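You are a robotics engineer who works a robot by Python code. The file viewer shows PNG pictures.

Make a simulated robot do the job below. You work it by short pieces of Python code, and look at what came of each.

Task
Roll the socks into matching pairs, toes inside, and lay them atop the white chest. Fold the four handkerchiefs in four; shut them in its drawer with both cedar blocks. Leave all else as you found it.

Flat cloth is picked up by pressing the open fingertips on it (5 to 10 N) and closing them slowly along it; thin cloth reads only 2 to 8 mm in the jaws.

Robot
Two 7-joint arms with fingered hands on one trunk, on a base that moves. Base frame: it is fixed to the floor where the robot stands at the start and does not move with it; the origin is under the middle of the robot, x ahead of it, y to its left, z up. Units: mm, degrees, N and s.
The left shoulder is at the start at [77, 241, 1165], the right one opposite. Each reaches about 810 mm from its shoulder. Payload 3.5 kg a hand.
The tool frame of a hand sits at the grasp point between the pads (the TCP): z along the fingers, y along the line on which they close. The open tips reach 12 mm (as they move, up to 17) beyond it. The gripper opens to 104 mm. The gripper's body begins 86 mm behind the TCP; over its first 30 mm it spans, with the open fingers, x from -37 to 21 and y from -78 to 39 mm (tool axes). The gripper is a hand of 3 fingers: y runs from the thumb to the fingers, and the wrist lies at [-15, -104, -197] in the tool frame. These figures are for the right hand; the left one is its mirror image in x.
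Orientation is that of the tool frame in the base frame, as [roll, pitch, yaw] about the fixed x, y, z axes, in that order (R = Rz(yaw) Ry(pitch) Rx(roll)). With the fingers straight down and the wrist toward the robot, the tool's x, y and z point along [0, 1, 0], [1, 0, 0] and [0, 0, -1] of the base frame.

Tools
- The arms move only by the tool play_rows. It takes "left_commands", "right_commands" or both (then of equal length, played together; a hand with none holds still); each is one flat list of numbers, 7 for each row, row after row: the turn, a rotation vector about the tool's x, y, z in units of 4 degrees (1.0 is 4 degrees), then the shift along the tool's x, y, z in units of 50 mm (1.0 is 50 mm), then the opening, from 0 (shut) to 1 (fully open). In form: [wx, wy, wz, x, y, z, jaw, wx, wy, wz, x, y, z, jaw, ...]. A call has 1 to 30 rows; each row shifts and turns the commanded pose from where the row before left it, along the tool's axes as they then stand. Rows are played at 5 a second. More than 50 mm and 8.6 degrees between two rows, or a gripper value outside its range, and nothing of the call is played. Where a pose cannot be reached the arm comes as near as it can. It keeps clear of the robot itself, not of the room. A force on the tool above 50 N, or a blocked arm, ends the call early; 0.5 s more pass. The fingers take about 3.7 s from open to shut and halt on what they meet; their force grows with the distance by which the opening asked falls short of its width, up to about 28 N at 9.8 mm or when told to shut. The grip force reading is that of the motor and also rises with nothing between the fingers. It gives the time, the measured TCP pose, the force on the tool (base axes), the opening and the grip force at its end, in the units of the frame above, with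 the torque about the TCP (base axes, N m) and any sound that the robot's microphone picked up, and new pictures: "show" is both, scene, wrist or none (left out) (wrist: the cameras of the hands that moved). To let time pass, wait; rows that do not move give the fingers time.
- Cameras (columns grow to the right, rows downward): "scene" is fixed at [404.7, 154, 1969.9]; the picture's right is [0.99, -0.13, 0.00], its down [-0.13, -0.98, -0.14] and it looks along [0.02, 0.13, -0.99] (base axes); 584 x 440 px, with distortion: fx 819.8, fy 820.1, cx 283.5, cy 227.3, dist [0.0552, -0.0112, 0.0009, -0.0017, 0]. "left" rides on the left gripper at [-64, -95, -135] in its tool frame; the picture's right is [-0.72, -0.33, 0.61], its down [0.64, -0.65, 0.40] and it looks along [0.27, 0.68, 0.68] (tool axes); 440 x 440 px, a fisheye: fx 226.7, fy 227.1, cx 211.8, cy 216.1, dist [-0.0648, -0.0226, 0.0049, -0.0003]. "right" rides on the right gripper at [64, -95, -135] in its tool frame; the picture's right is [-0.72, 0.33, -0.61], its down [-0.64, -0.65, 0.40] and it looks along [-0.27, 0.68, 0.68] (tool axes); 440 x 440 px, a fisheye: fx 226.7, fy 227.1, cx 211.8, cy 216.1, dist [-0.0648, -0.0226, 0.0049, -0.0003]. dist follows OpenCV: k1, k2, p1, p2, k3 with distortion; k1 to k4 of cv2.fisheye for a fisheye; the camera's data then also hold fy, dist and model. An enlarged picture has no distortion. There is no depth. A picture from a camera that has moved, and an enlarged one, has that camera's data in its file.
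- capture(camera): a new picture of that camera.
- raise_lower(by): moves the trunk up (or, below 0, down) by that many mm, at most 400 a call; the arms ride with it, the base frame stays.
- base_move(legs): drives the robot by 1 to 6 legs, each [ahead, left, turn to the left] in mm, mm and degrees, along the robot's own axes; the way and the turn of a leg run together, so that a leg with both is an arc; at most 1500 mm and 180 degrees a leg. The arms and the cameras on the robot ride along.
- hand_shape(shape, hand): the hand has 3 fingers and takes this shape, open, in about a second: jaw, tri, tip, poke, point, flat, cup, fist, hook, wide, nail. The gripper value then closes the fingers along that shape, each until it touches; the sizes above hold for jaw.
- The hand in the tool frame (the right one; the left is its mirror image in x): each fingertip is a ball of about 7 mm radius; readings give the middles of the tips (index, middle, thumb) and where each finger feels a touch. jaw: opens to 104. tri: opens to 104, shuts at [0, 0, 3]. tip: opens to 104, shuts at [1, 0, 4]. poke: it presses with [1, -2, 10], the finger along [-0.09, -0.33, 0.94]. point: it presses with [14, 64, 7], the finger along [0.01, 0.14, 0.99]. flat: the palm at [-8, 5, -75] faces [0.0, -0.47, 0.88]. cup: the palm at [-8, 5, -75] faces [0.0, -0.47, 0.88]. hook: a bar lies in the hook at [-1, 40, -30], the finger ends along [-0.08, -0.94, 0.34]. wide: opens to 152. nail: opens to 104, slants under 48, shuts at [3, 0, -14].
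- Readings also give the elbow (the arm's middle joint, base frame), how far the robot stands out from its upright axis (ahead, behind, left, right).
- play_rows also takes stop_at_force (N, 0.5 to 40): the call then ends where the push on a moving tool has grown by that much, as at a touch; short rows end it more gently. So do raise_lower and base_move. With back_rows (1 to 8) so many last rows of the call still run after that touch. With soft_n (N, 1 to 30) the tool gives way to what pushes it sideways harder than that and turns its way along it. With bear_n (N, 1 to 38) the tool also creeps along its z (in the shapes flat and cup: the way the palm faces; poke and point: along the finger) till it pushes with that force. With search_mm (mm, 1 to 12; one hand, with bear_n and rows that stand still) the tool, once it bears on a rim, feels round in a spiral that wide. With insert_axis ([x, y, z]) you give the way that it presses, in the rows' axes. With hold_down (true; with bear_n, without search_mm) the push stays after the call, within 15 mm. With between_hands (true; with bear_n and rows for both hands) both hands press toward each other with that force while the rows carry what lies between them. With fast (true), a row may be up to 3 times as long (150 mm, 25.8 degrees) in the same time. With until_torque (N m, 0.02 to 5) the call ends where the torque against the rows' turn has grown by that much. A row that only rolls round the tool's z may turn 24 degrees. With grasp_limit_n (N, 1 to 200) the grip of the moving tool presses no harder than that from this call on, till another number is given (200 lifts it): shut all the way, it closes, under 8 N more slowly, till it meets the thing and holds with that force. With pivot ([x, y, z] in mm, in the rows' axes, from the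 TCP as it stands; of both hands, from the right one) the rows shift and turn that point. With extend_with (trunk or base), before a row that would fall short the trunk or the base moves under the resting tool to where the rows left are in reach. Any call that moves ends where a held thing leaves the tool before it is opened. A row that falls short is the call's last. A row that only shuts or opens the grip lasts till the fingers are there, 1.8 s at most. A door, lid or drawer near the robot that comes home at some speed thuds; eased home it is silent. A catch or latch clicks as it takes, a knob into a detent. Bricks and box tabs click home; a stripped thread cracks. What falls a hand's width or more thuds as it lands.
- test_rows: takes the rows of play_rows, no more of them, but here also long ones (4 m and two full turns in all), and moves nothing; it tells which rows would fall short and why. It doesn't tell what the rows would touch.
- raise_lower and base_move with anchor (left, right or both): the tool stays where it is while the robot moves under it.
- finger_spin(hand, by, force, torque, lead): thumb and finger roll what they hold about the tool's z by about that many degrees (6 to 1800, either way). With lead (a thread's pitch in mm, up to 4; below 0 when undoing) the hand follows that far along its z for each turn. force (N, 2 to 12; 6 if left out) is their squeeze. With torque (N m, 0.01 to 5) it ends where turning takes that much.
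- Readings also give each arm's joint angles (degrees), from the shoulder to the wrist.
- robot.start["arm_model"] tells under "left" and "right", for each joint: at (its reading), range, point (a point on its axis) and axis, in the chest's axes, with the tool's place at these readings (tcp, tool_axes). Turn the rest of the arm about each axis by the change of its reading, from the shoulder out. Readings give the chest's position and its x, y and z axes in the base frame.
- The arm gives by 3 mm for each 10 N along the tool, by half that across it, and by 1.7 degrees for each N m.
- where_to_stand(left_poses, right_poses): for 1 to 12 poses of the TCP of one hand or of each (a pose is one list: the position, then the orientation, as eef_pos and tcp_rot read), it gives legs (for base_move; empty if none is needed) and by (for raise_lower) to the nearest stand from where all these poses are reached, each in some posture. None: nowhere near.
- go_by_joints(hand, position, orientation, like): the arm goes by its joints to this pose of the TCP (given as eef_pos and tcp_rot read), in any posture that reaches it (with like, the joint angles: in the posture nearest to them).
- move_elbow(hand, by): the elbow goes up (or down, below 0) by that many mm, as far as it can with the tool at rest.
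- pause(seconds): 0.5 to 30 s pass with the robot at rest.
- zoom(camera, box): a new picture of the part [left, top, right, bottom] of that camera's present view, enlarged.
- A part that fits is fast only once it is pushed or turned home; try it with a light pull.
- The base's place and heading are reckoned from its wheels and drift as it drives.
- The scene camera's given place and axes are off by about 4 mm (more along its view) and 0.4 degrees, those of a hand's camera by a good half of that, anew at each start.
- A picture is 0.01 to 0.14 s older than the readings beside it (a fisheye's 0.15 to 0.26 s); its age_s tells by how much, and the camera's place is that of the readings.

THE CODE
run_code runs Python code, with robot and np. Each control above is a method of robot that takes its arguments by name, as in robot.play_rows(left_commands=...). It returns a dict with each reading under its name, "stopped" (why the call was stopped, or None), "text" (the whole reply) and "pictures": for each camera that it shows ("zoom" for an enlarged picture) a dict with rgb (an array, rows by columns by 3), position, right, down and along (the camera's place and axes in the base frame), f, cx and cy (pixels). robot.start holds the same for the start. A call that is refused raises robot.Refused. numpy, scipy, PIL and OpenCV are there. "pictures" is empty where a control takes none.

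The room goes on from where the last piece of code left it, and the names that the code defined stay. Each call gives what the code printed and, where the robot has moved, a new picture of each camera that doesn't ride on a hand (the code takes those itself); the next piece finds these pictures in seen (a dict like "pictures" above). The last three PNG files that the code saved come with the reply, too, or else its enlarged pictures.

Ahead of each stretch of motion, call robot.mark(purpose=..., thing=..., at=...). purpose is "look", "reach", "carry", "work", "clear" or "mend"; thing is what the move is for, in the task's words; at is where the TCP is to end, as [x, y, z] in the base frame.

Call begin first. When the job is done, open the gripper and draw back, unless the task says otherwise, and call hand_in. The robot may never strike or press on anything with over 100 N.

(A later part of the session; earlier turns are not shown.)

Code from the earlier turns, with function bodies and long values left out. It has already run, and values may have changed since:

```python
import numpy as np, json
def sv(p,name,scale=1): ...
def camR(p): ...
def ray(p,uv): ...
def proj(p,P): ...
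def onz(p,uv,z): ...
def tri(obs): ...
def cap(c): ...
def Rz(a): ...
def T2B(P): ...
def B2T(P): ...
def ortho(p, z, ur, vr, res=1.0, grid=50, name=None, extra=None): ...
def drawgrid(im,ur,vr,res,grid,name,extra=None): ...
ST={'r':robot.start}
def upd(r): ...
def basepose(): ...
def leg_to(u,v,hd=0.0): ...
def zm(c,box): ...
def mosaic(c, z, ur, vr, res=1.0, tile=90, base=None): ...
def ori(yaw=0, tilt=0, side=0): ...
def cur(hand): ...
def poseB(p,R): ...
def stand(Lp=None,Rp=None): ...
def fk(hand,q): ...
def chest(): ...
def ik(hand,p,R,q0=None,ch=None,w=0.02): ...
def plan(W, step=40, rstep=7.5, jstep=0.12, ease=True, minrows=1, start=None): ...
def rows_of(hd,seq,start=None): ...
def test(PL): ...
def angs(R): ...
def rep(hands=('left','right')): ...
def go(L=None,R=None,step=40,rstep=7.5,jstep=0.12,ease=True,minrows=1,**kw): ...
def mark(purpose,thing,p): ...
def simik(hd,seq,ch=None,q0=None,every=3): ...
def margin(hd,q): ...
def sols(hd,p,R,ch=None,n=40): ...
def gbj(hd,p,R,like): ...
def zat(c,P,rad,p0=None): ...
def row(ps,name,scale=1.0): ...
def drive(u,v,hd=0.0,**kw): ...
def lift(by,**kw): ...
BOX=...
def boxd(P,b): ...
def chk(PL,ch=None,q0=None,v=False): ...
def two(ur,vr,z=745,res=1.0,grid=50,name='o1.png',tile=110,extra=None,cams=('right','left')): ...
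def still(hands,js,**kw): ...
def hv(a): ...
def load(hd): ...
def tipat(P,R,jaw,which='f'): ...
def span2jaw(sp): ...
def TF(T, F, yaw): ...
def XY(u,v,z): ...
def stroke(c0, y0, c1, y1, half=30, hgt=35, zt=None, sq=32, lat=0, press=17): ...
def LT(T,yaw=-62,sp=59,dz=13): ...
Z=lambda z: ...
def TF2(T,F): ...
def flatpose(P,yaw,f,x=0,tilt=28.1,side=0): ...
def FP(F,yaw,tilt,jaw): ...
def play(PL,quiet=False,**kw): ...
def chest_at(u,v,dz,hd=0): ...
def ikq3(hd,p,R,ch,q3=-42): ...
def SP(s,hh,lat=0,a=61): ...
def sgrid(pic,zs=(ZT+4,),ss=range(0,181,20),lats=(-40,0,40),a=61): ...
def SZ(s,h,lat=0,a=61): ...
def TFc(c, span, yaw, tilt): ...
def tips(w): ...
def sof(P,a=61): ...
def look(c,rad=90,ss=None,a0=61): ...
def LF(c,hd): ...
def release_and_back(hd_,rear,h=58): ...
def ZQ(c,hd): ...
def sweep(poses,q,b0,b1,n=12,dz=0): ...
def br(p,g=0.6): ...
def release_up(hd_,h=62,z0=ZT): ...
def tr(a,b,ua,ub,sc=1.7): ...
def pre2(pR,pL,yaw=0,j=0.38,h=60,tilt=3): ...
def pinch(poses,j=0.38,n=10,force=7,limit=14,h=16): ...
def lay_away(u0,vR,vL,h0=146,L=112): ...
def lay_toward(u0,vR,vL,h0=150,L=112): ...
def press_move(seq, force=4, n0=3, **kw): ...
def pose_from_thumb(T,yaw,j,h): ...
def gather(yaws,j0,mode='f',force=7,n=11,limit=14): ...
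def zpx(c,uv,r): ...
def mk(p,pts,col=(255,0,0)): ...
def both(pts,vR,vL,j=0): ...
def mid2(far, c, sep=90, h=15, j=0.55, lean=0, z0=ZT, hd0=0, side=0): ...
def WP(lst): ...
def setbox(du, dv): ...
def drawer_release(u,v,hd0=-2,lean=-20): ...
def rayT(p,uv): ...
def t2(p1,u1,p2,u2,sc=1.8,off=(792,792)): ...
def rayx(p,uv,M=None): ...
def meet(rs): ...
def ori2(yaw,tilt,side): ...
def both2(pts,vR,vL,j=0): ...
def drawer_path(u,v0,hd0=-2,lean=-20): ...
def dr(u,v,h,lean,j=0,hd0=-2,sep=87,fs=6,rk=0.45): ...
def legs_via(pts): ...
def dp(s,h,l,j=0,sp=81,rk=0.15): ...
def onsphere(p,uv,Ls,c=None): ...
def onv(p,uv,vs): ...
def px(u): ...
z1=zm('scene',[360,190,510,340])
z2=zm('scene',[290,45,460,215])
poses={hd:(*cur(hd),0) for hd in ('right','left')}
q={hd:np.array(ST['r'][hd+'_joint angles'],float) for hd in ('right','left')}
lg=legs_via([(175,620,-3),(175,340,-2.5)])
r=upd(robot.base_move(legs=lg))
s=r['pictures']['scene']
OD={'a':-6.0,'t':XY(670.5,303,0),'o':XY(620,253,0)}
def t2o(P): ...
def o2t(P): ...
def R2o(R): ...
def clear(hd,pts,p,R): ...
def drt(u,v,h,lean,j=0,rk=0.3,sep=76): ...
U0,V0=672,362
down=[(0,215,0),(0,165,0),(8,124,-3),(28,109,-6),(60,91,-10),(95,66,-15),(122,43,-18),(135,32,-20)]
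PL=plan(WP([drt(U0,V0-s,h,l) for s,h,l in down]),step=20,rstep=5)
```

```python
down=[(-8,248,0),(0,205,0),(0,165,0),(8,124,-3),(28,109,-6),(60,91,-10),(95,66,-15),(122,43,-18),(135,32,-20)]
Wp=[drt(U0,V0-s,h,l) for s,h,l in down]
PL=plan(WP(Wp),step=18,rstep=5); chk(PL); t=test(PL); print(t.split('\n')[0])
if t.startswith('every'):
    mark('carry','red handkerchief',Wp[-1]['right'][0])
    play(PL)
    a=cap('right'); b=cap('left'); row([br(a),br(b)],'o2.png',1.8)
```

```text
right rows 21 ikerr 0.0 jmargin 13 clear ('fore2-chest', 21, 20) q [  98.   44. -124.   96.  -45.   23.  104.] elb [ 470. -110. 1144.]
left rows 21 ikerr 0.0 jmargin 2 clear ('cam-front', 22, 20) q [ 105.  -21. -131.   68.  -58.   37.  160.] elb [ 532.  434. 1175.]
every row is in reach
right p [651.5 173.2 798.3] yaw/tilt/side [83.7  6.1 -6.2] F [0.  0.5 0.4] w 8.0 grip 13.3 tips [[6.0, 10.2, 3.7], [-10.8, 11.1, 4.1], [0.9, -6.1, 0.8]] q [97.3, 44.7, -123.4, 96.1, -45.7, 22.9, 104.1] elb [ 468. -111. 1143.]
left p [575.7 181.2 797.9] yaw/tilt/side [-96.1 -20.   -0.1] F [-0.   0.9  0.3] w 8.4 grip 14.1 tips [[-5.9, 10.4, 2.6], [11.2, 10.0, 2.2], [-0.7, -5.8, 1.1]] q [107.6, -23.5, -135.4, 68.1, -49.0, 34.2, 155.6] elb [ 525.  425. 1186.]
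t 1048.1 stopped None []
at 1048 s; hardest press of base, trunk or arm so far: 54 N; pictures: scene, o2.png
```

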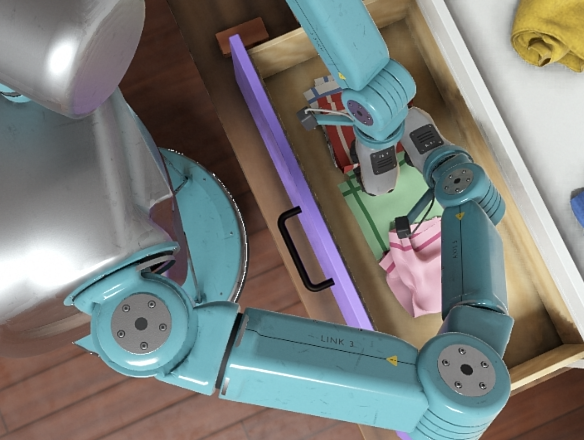

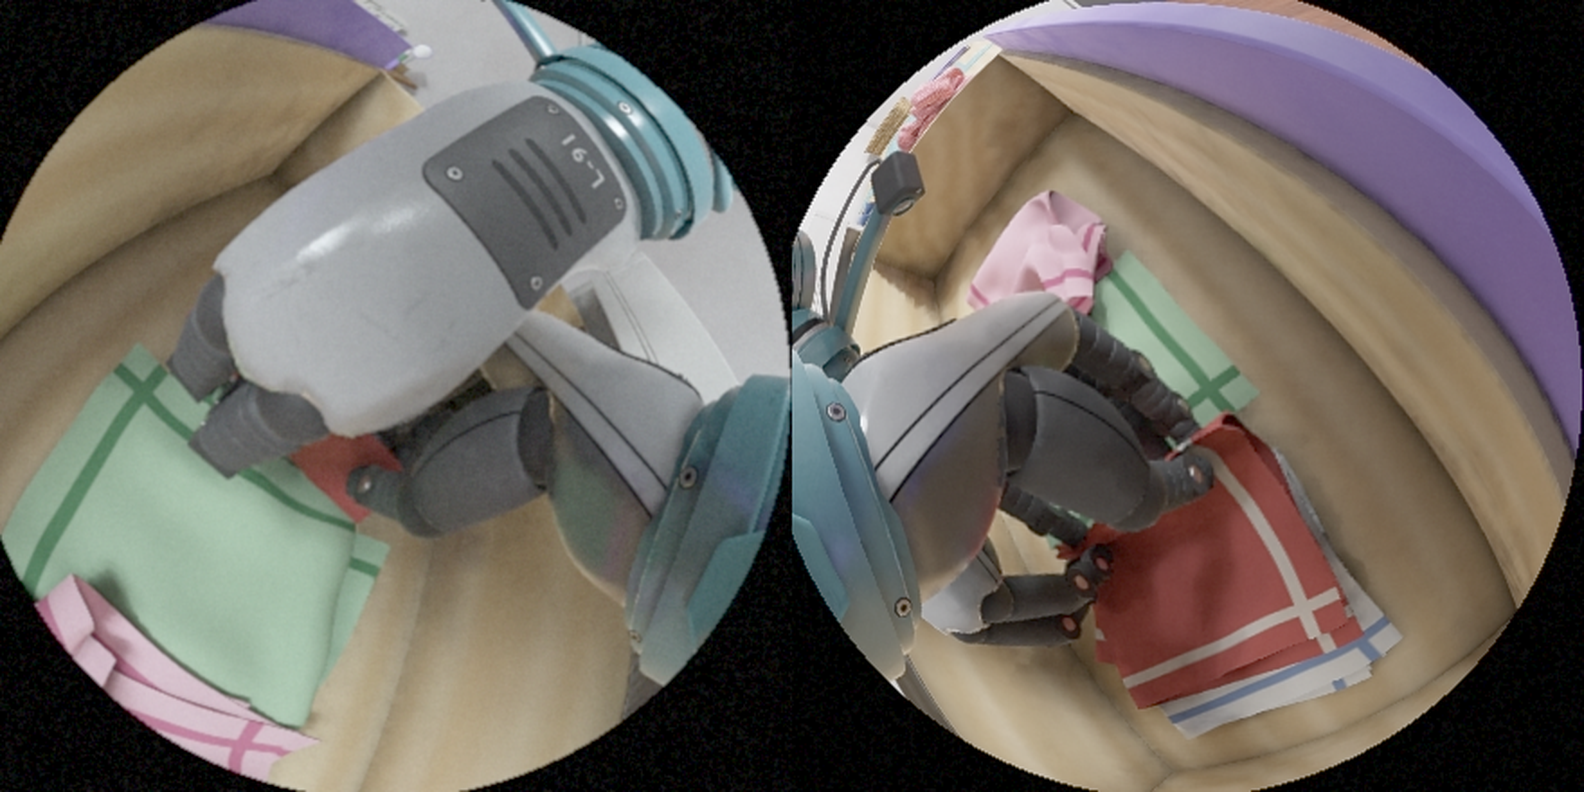

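```python
rel=[(146,31,-20,0.24),(160,49,-15,0.3),(157,120,-6,0.3),(140,215,0,0.3)]
Wp=[drt(U0-(4 if h>100 else 0),V0-s,h,l,j) for s,h,l,j in rel]
PL=plan(WP(Wp),step=24,rstep=5,jstep=0.055); chk(PL); t=test(PL); print(t.split('\n')[0])
if t.startswith('every'):
    mark('clear','red handkerchief',Wp[-1]['right'][0])
    play(PL)
    a=cap('right'); b=cap('left'); row([br(a),br(b)],'o2.png',1.8)
    two((480,740),(-110,360),z=778,res=0.45,name='o1.png')
```

```text
right rows 15 ikerr 0.0 jmargin 16 clear ('fore2-chest', 21, 0) q [ 131.   46. -130.  108.  -47.   38.  127.] elb [ 439. -117. 1269.]
left rows 15 ikerr 0.0 jmargin 2 clear ('cam-front', 21, 0) q [ 119.    1. -111.   92.  -58.   34.  162.] elb [ 548.  542. 1262.]
every row is in reach
right p [647.2 168.9 981.3] yaw/tilt/side [84.6 -0.2 -5.7] F [0.7 0.3 0.5] w 29.7 grip 0.0 tips [[5.3, 22.8, 4.7], [-10.6, 22.1, 3.9], [0.0, -22.2, 3.4]] q [128.1, 47.2, -125.5, 107.7, -50.0, 40.8, 128.9] elb [ 440. -121. 1258.]
left p [570.8 176.8 981.5] yaw/tilt/side [-95.7  -0.   -0.1] F [-0.6  1.1  0.3] w 29.0 grip 0.0 tips [[-6.2, 22.1, 3.8], [11.1, 21.8, 3.5], [-0.3, -23.5, 2.4]] q [109.9, 3.8, -99.6, 91.9, -73.0, 44.4, 169.6] elb [ 560.  554. 1217.]
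t 1051.5 stopped None []
at 1052 s; hardest press of base, trunk or arm so far: 54 N; pictures: scene, o2.png, o1.png
```

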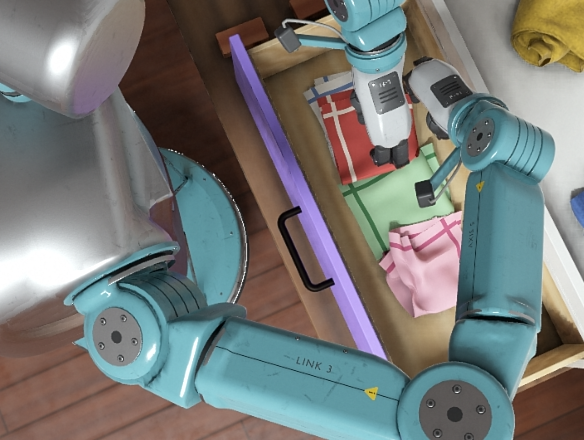

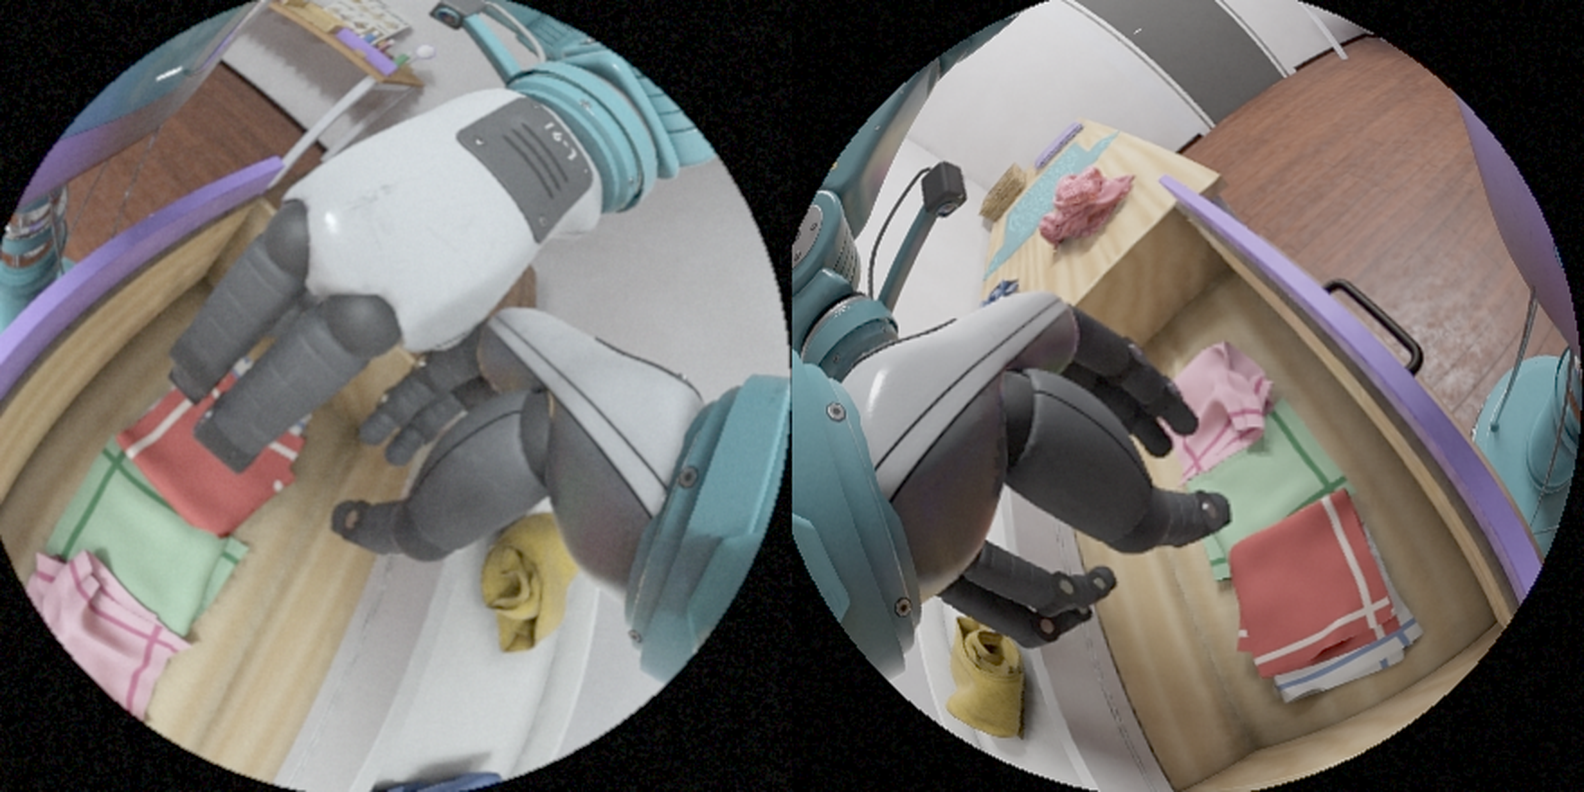

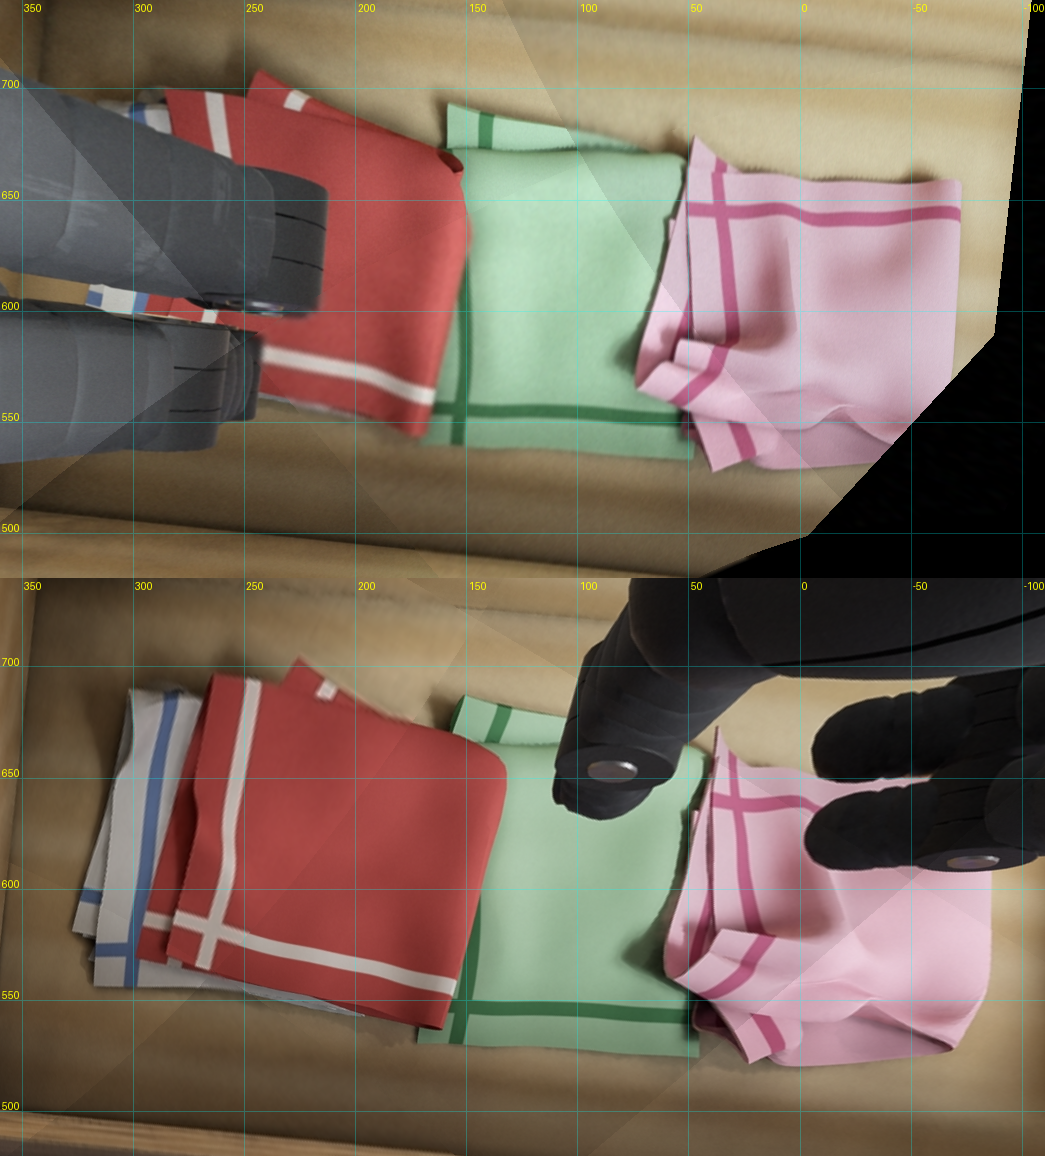

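```python
za=zm('right',[10,295,120,405]); zb=zm('left',[195,180,285,270])
row([br(za,0.9),br(zb,0.9)],'o1.png',1.8)
zs=zm('scene',[365,195,495,325]); row([zs],'o2.png',1.8)
```

```text
at 1052 s; hardest press of base, trunk or arm so far: 54 N; pictures: o1.png, o2.png
```

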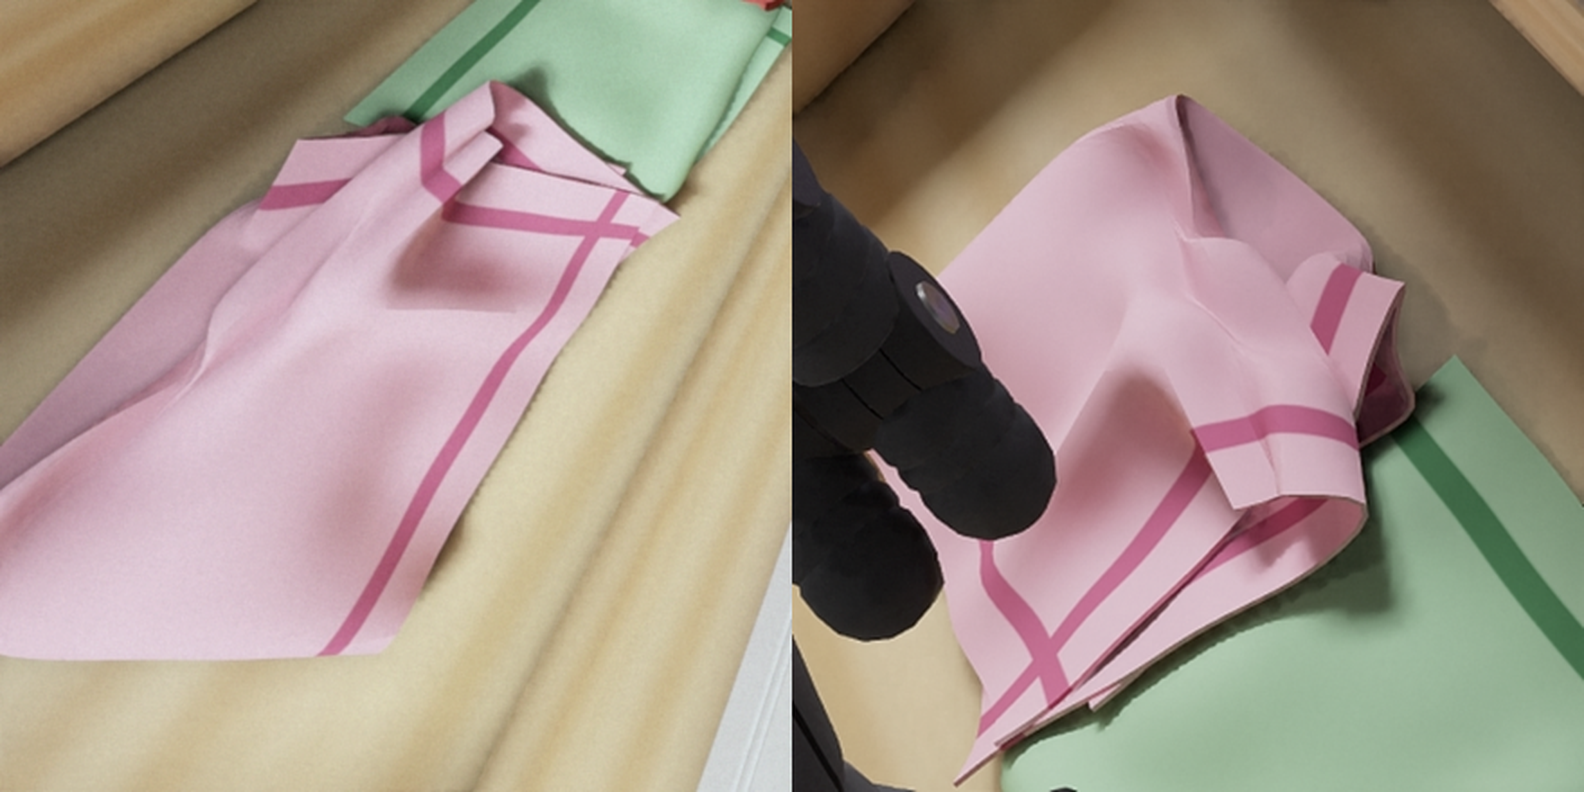

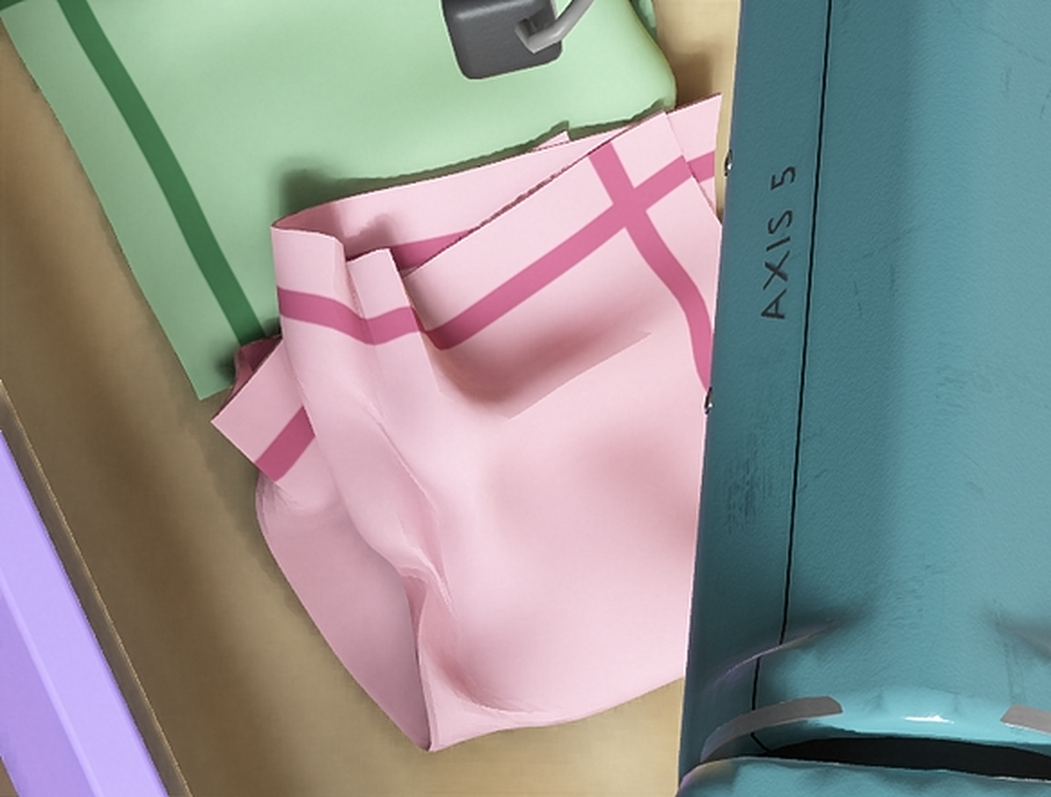

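```python
def t3(u1,u2): 
    X,e=tr(za,zb,u1,u2,1.8); return o2t(X).round(0),e
for nm,u1,u2 in (('top loop',(493,82),(1365,505)),('pleat tip',(502,145),(1232,508)),('bottom loop',(298,140),(1404,282)),('cross',(600,228),(1047,662)),('inner corner',(680,215),(955,785)),('stripe at loop',(432,125),(1357,428)),('stripe at pleat',(448,200),(1197,438)),('kink',(212,330),(1190,238))):
    print(nm,t3(u1,u2))
```

```text
top loop (array([632., 118., 801.]), array([5.1, 5.1]))
pleat tip (array([652., 103., 807.]), array([4.2, 4.2]))
bottom loop (array([599.,  82., 801.]), array([4.9, 4.9]))
cross (array([713.,  90., 787.]), array([4.2, 4.2]))
inner corner (array([741., 105., 795.]), array([3.6, 3.6]))
stripe at loop (array([626.,  98., 794.]), array([5.8, 5.8]))
stripe at pleat (array([651.,  84., 806.]), array([4.4, 4.4]))
kink (array([627.,  43., 811.]), array([3.1, 3.1]))
at 1052 s; hardest press of base, trunk or arm so far: 54 N; pictures: none, as the robot has not moved
```

```python
pr,Rr=cur('right'); pl,Rl=cur('left')
for yw,tl in ((10,-18),(20,-18),(25,-12)):
    Rg=R2o(ori(yw,tl,0)); G=t2o([640,102,800])
    W={'right':[(t2o([690,170,990]),R2o(ori(65,-5,-4)),0.33),(t2o([660,115,945]),R2o(ori(30,-14,0)),0.4),(G-70*Rg[:,2],Rg,0.42),(G,Rg,0.42)],
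       'left':[(XY(585,280,1010),ori(-80,0,-5),0.3),(XY(615,380,1015),ori(-45,0,-22),0.3),(XY(640,450,1000),ori(-12,0,-42),0.3),(None,None,None)]}
    PL=plan(W,step=35,rstep=7); print(yw,tl); chk(PL); print(test(PL).split('\n')[0])
```

```text
10 -18
right rows 20 ikerr 103.9 jmargin 2 clear ('cam-front', 29, 19) q [ 111.   60. -145.  100.  -53.   22.  170.] elb [ 403. -166. 1176.]
left rows 20 ikerr 28.6 jmargin 2 clear ('hand-front', 144, 0) q [ 134.   58. -145.  122.  -19.    3.  170.] elb [ 428.  814. 1246.]
left hand would fall short: row 13, 14, 15, 16 (row 13: joint 3, 7 at its end (1 is at the shoulder); short by 19.0 mm and 7.0 degrees; another posture of the arm reaches the last pose; with extend_with the robot looks for a place from which the rows are in reach)
20 -18
right rows 20 ikerr 85.9 jmargin 2 clear ('cam-front', 23, 19) q [ 113.   58. -145.  102.  -60.   25.  170.] elb [ 409. -162. 1184.]
left rows 20 ikerr 28.6 jmargin 2 clear ('hand-front', 144, 0) q [ 134.   58. -145.  122.  -19.    3.  170.] elb [ 428.  814. 1246.]
left hand would fall short: row 13, 14, 15, 16 (row 13: joint 3, 7 at its end (1 is at the shoulder); short by 19.0 mm and 7.0 degrees; another posture of the arm reaches the last pose; with extend_with the robot looks for a place from which the rows are in reach)
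25 -12
right rows 20 ikerr 78.4 jmargin 2 clear ('cam-front', 10, 19) q [ 114.   64. -145.  107.  -68.   20.  170.] elb [ 385. -176. 1180.]
left rows 20 ikerr 28.6 jmargin 2 clear ('hand-front', 144, 0) q [ 134.   58. -145.  122.  -19.    3.  170.] elb [ 428.  814. 1246.]
left hand would fall short: row 13, 14, 15, 16 (row 13: joint 3, 7 at its end (1 is at the shoulder); short by 19.0 mm and 7.0 degrees; another posture of the arm reaches the last pose; with extend_with the robot looks for a place from which the rows are in reach)
at 1052 s; hardest press of base, trunk or arm so far: 54 N; pictures: scene
```

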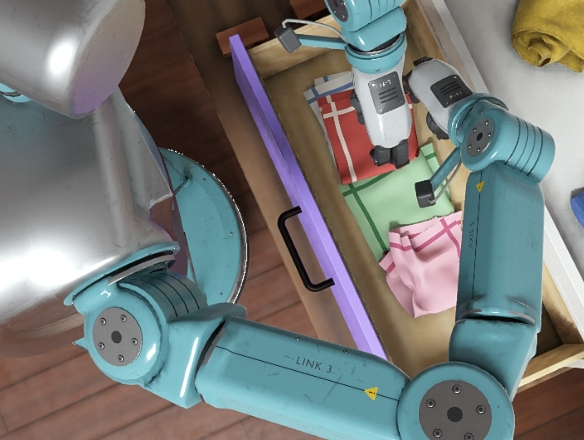

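```python
Rg=R2o(ori(20,-16,0)); G=t2o([640,102,800])
q,e,pts=ik('right',G,Rg,np.array([125,42,-114,131,54,-49,74.])); print(q.round(0),round(e,1),clear('right',pts,G,Rg),margin('right',q).min())
q,e,pts=ik('left',XY(640,450,1000),ori(-12,0,-42),np.array([85,72,-103,125,27,-19,112.])); print(q.round(0),round(e,1),margin('left',q).min())
for vy,vt,vs in ((70,25,20),(55,30,15),(60,15,35),(45,25,25),(70,35,10)):
    W={'right':[(t2o([685,165,1000]),R2o(ori(vy,vt,vs)),0.33),(t2o([660,115,960]),R2o(ori(25,0,5)),0.4),(G-70*Rg[:,2],Rg,0.42),(G,Rg,0.42)]}
    PL=plan(W,step=35,rstep=7.5); print(vy,vt,vs,end=' '); chk(PL); print('   ',test(PL).split('\n')[0][:150])
for vy,vt,vs in ((-75,25,-20),(-60,25,-30),(-50,20,-40),(-70,40,-10)):
    W={'left':[(XY(600,300,1020),ori(vy,vt,vs),0.3),(XY(625,390,1015),ori(-35,15,-35),0.3),(XY(640,450,1000),ori(-12,0,-42),0.3)]}
    PL=plan(W,step=35,rstep=7.5); print(vy,vt,vs,end=' '); chk(PL); print('   ',test(PL).split('\n')[0][:150])
```

```text
[ 110.   60. -136.  124.   50.  -46.   65.] 0.0 ('cam-front', 19) 11.418409277016764
[102.  69. -99. 128.  75. -31.  70.] 0.0 16.499078547362785
70 25 20 right rows 20 ikerr 86.7 jmargin 2 clear ('cam-front', 19, 19) q [ 113.   60. -145.  103.  -61.   23.  170.] elb [ 400. -168. 1182.]
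    right hand would fall short: row 11, 12, 13, 14, 15, 16, 17 (row 11: joint 3, 7 at its end (1 is at the shoulder); short by 6.0 mm and 4.0 degrees; an
55 30 15 right rows 20 ikerr 86.7 jmargin 2 clear ('cam-front', 19, 19) q [ 113.   60. -145.  103.  -61.   23.  170.] elb [ 400. -168. 1182.]
    right hand would fall short: row 11, 12, 13, 14, 15, 16, 17 (row 11: joint 3, 7 at its end (1 is at the shoulder); short by 14.0 mm and 7.0 degrees; a
60 15 35 right rows 21 ikerr 86.7 jmargin 2 clear ('cam-front', 19, 20) q [ 113.   60. -145.  103.  -61.   23.  170.] elb [ 400. -168. 1182.]
    right hand would fall short: row 12, 13, 14, 15, 16, 17, 18, 21 (row 12: joint 3, 7 at its end (1 is at the shoulder); short by 6.0 mm and 4.0 degrees
45 25 25 right rows 21 ikerr 86.6 jmargin 2 clear ('cam-front', 19, 20) q [ 113.   60. -145.  103.  -61.   23.  170.] elb [ 400. -168. 1182.]
    right hand would fall short: row 11, 12, 13, 14, 15, 16, 17, 18 (row 11: joint 3, 7 at its end (1 is at the shoulder); short by 6.0 mm and 4.0 degrees
70 35 10 right rows 21 ikerr 86.6 jmargin 2 clear ('cam-front', 19, 20) q [ 113.   60. -145.  103.  -61.   23.  170.] elb [ 400. -168. 1182.]
    right hand would fall short: row 12, 13, 14, 15, 16, 17, 18 (row 12: joint 3, 7 at its end (1 is at the shoulder); short by 10.0 mm and 8.0 degrees; a
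-75 25 -20 left rows 16 ikerr 0.1 jmargin 2 clear ('hand-chest', 137, 6) q [ 140.   58. -145.  128.   66.  -11.   89.] elb [ 419.  814. 1260.]
    every row is in reach
-60 25 -30 left rows 15 ikerr 0.1 jmargin 2 clear ('hand-chest', 140, 8) q [ 140.   58. -145.  127.   66.  -11.   89.] elb [ 419.  814. 1260.]
    every row is in reach
-50 20 -40 left rows 17 ikerr 0.1 jmargin 2 clear ('hand-chest', 136, 9) q [ 140.   58. -145.  127.   66.  -11.   89.] elb [ 419.  814. 1260.]
    every row is in reach
-70 40 -10 left rows 18 ikerr 0.1 jmargin 2 clear ('hand-front', 135, 7) q [ 140.   58. -145.  128.   66.  -11.   89.] elb [ 419.  814. 1260.]
    every row is in reach
at 1052 s; hardest press of base, trunk or arm so far: 54 N; pictures: scene
```

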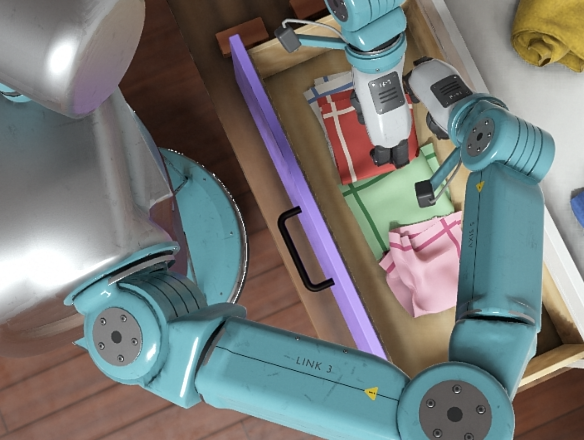

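```python
def jpath(hd,q1,n=6,j=0.4,bump=0):
    q0=np.array(ST['r'][hd+'_joint angles'],float); cp,cR=chest(); out=[]
    for t in np.linspace(0,1,n+1)[1:]:
        q=q0*(1-t)+np.array(q1)*t; a,b,_=fk(hd,q); out.append((cR@a+cp+[0,0,bump*np.sin(np.pi*t)],cR@b,j))
    return out
for yw,tl,ppre in ((30,-12,t2o([655,105,950])),(40,-8,t2o([660,105,950])),(20,-16,t2o([660,110,950]))):
    Rp=R2o(ori(yw,tl,0))
    q1,e,pts=ik('right',ppre,Rp,np.array([122,55,-130,125,50,-40,68.]))
    J=jpath('right',q1)
    print(q1.round(0),[ (o2t(p).round(0),angs(R).round(0)) for p,R,_ in J])
    PL=plan({'right':J[:-1]+[(ppre,Rp,0.42),(G-70*Rg[:,2],Rg,0.42),(G,Rg,0.42)]},step=35,rstep=7); chk(PL); print('   ',test(PL).split('\n')[0][:200])
```

```text
[ 134.   69. -130.  130.   80.  -56.   36.] [(array([ 713.,  270., 1027.]), array([77., 20., -7.])), (array([ 745.,  277., 1067.]), array([62., 33., -7.])), (array([ 779.,  246., 1074.]), array([45., 36., -4.])), (array([ 785.,  194., 1043.]), array([31., 28., -2.])), (array([744., 142., 991.]), array([23., 10., -2.])), (array([655., 105., 950.]), array([ 24., -12.,  -0.]))]
right rows 25 ikerr 0.0 jmargin 2 clear ('cam-front', 19, 24) q [ 116.   56. -144.  124.   49.  -42.   70.] elb [ 417. -156. 1195.]
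    every row is in reach
[ 132.   72. -128.  129.   83.  -51.   21.] [(array([ 714.,  267., 1027.]), array([78., 20., -9.])), (array([ 747.,  271., 1066.]), array([ 64.,  34., -10.])), (array([ 781.,  237., 1074.]), array([47., 37., -9.])), (array([ 787.,  184., 1043.]), array([34., 29., -7.])), (array([746., 135., 992.]), array([29., 12., -5.])), (array([660., 105., 950.]), array([34., -8., -0.]))]
right rows 24 ikerr 0.0 jmargin 2 clear ('cam-front', 19, 23) q [ 115.   57. -143.  124.   49.  -42.   69.] elb [ 415. -157. 1193.]
    every row is in reach
[ 134.   63. -130.  128.   81.  -60.   49.] [(array([ 715.,  275., 1028.]), array([76., 20., -6.])), (array([ 748.,  285., 1067.]), array([61., 33., -4.])), (array([ 783.,  256., 1073.]), array([43., 35.,  0.])), (array([ 791.,  205., 1041.]), array([27., 26.,  3.])), (array([750., 151., 989.]), array([16.,  8.,  2.])), (array([660., 110., 950.]), array([ 14., -16.,  -0.]))]
right rows 26 ikerr 0.0 jmargin 2 clear ('cam-front', 19, 25) q [ 116.   56. -144.  124.   48.  -42.   70.] elb [ 418. -155. 1197.]
    every row is in reach
at 1052 s; hardest press of base, trunk or arm so far: 54 N; pictures: scene
```

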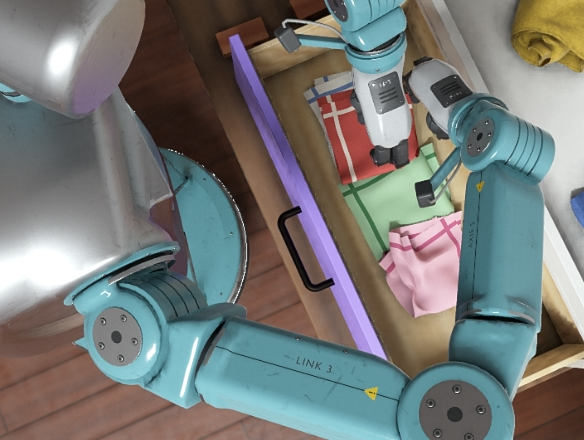

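```python
Rg=R2o(ori(22,-17,0)); G=t2o([640,102,800]); ppre=t2o([660,110,950])
q1,e,pts=ik('right',ppre,Rg,np.array([122,55,-130,125,50,-40,68.]))
J=jpath('right',q1)[:-1]
J=[(p+np.array(d),R,j) for (p,R,_),d,j in zip(J,([0,-8,0],[-8,-15,0],[-15,-15,0],[-20,-8,0],[-15,0,4]),(0.32,0.34,0.36,0.38,0.4))]
Lw=[(XY(578,240,1005),ori(-88,12,-8),0.3),(XY(592,305,1020),ori(-72,25,-22),0.3),(XY(612,360,1020),ori(-50,20,-30),0.3),(XY(627,400,1014),ori(-32,13,-36),0.3),(XY(636,430,1006),ori(-20,5,-40),0.3),(XY(640,446,1001),ori(-13,1,-42),0.3),(XY(640,450,1000),ori(-12,0,-42),0.3)]
W={'right':J+[(ppre,Rg,0.42),(G-70*Rg[:,2],Rg,0.42)],'left':Lw}
PL=plan(W,step=35,rstep=7); chk(PL); t=test(PL); print(t.split('\n')[0])
print([round(float(np.linalg.norm(x[0]-y[0]))) for x,y in zip(PL['right'],PL['left'])])
if t.startswith('every'):
    mark('mend','pink handkerchief',G-70*Rg[:,2])
    play(PL)
    a=cap('right'); b=cap('left'); row([br(a),br(b)],'o2.png',1.8)
```

```text
right rows 25 ikerr 0.0 jmargin 2 clear ('hand-chest', 71, 24) q [ 130.   55. -145.  124.   68.  -44.   57.] elb [ 411. -150. 1241.]
left rows 25 ikerr 0.0 jmargin 2 clear ('hand-front', 143, 0) q [ 140.   58. -145.  127.   66.  -11.   89.] elb [ 419.  814. 1260.]
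every row is in reach
[78, 80, 83, 87, 95, 106, 118, 132, 146, 168, 195, 220, 246, 273, 296, 316, 334, 350, 365, 380, 389, 394, 399, 406, 413]
right p [588.8  62.5 866. ] yaw/tilt/side [ 15.8 -16.8   0.1] F [ 0.9  0.8 -0.9] w 43.0 grip 0.1 tips [[6.5, 28.8, 4.3], [-10.6, 28.6, 4.2], [-0.3, -29.8, 2.7]] q [114.0, 62.5, -124.9, 124.4, 66.3, -54.5, 51.5] elb [ 394. -170. 1191.]
left p [641.  450.4 999.8] yaw/tilt/side [-12.3   0.3 -42.1] F [-0.9  0.5 -0.2] w 29.0 grip 0.0 tips [[-6.2, 22.1, 3.8], [11.1, 21.8, 3.5], [-0.3, -23.5, 2.4]] q [140.4, 57.1, -146.5, 127.3, 63.4, -9.7, 92.1] elb [ 420.  812. 1265.]
t 1057.0 stopped None []
at 1057 s; hardest press of base, trunk or arm so far: 54 N; pictures: scene, o2.png
```

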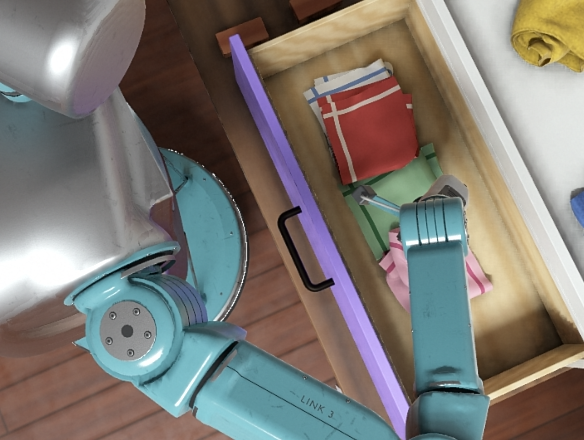

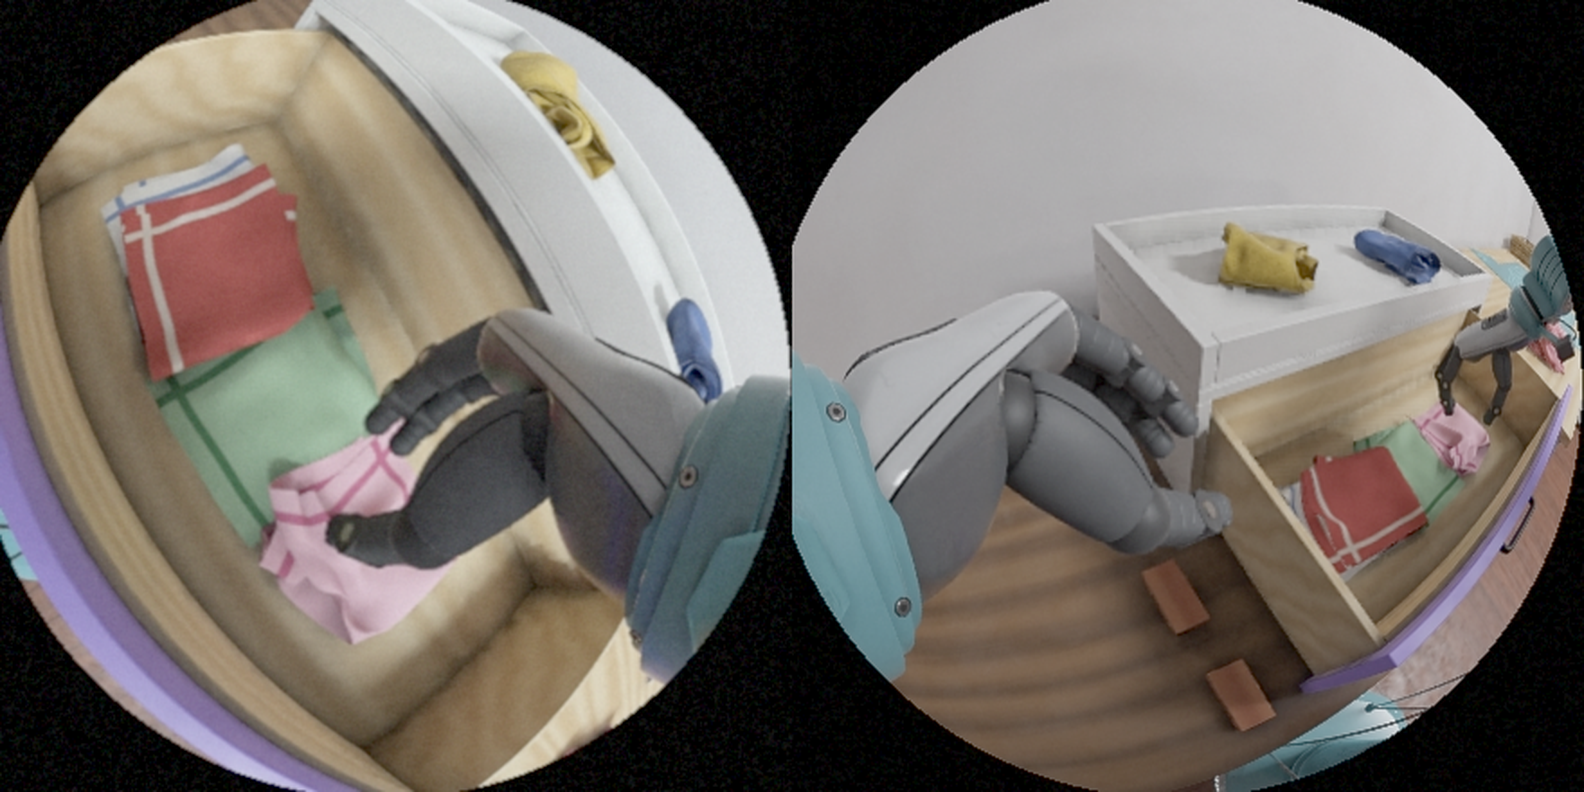

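```python
zc=zm('right',[130,230,240,340])
row([br(za,0.9),br(zc,0.9)],'o1.png',1.8)
```

```text
at 1057 s; hardest press of base, trunk or arm so far: 54 N; pictures: o1.png
```

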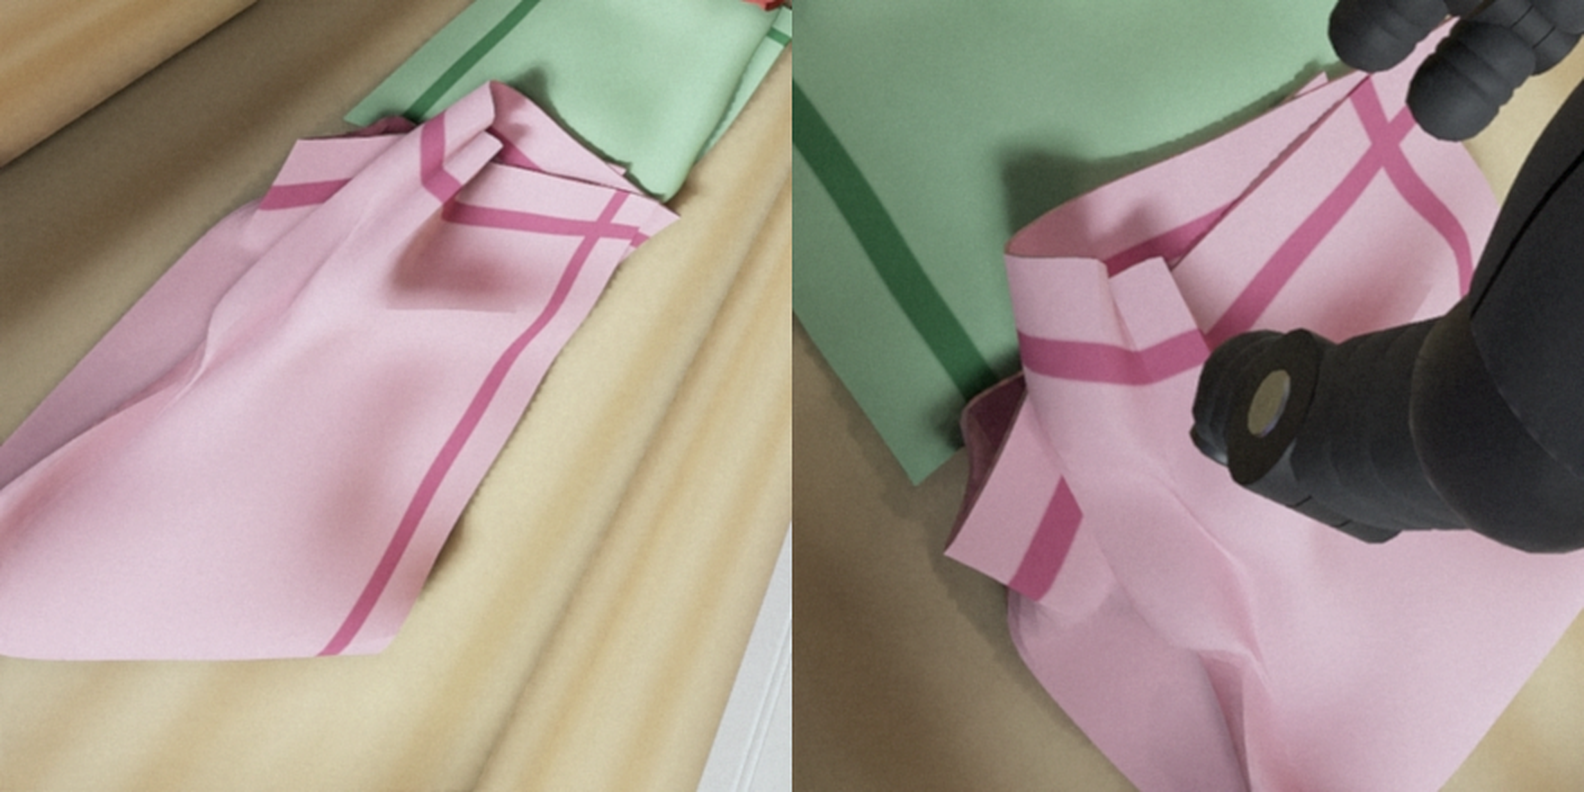

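```python
for nm,u1,u2 in (('top loop',(493,82),(1006,250)),('pleat tip',(502,145),(1163,257)),('bottom loop',(298,140),(945,553)),('cross',(600,228),(1385,143)),('stripe at pleat',(448,200),(1205,350)),('green corner',(343,121),(915,486)),('bottom stripe',(262,198),(1025,592)),('mid',(488,128),(1107,265))):
    X,e=tr(za,zc,u1,u2,1.8); print(nm,X,o2t(X).round(0),e)
```

```text
top loop [565.  72. 784.] [635. 117. 784.] [2.7 2.7]
pleat tip [585.  53. 790.] [657. 100. 790.] [2.5 2.5]
bottom loop [528.  40. 790.] [601.  82. 790.] [1.6 1.6]
cross [649.  31. 761.] [723.  85. 761.] [3. 3.]
stripe at pleat [582.  33. 784.] [656.  80. 784.] [2.2 2.2]
green corner [532.  45. 764.] [605.  87. 764.] [1.9 1.9]
bottom stripe [534.  23. 784.] [609.  65. 784.] [1.1 1.1]
mid [577.  57. 785.] [648. 104. 785.] [1.8 1.8]
at 1057 s; hardest press of base, trunk or arm so far: 54 N; pictures: none, as the robot has not moved
```

```python
for yw,tl in ((-12,-12),(-5,-12),(0,-15),(5,-15)):
    Rg=R2o(ori(yw,tl,0)); G=t2o([643,97,795])
    PL=plan({'right':[(G-35*Rg[:,2],Rg,0.38),(G,Rg,0.38)]},step=18,rstep=6); print(yw,tl,end=' '); chk(PL); print('   ',test(PL).split('\n')[0][:200])
```

```text
-12 -12 right rows 9 ikerr 0.0 jmargin 14 clear ('hand-front', 29, 8) q [  99.   60. -125.  128.   38.  -65.  102.] elb [ 405. -165. 1148.]
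    every row is in reach
-5 -12 right rows 8 ikerr 0.0 jmargin 15 clear ('cam-front', 23, 7) q [  99.   62. -126.  127.   38.  -61.   94.] elb [ 399. -169. 1149.]
    every row is in reach
0 -15 right rows 7 ikerr 0.0 jmargin 17 clear ('cam-front', 27, 6) q [ 101.   62. -126.  125.   44.  -57.   85.] elb [ 400. -168. 1154.]
    every row is in reach
5 -15 right rows 6 ikerr 0.0 jmargin 18 clear ('cam-front', 23, 5) q [ 101.   62. -127.  125.   44.  -55.   80.] elb [ 397. -170. 1155.]
    every row is in reach
at 1057 s; hardest press of base, trunk or arm so far: 54 N; pictures: scene
```

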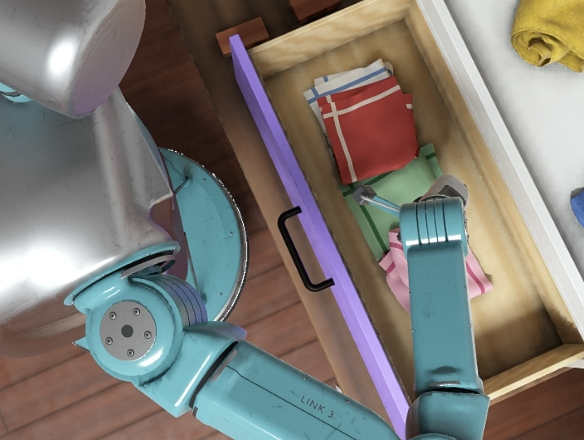

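```python
Rg=R2o(ori(-10,-12,0)); G=t2o([643,97,795])
PL=plan({'right':[(G-35*Rg[:,2],Rg,0.38),(G,Rg,0.38)]},step=16,rstep=6)
mark('mend','pink handkerchief',G)
play(PL)
zc=zm('right',[150,190,280,320]); zd=zm('left',[330,200,410,280])
row([br(zc,0.9),br(zd,0.9)],'o1.png',1.8)
```

```text
right p [570.8  50.6 795.7] yaw/tilt/side [-15.9 -12.2  -0.2] F [0.3 0.  0. ] w 40.6 grip 0.0 tips [[6.2, 26.7, 3.4], [-10.9, 27.0, 3.7], [0.1, -28.2, 4.1]] q [97.5, 61.4, -123.6, 127.6, 38.6, -64.6, 98.2] elb [ 401. -167. 1145.]
t 1059.2 stopped None []
at 1059 s; hardest press of base, trunk or arm so far: 54 N; pictures: scene, o1.png
```

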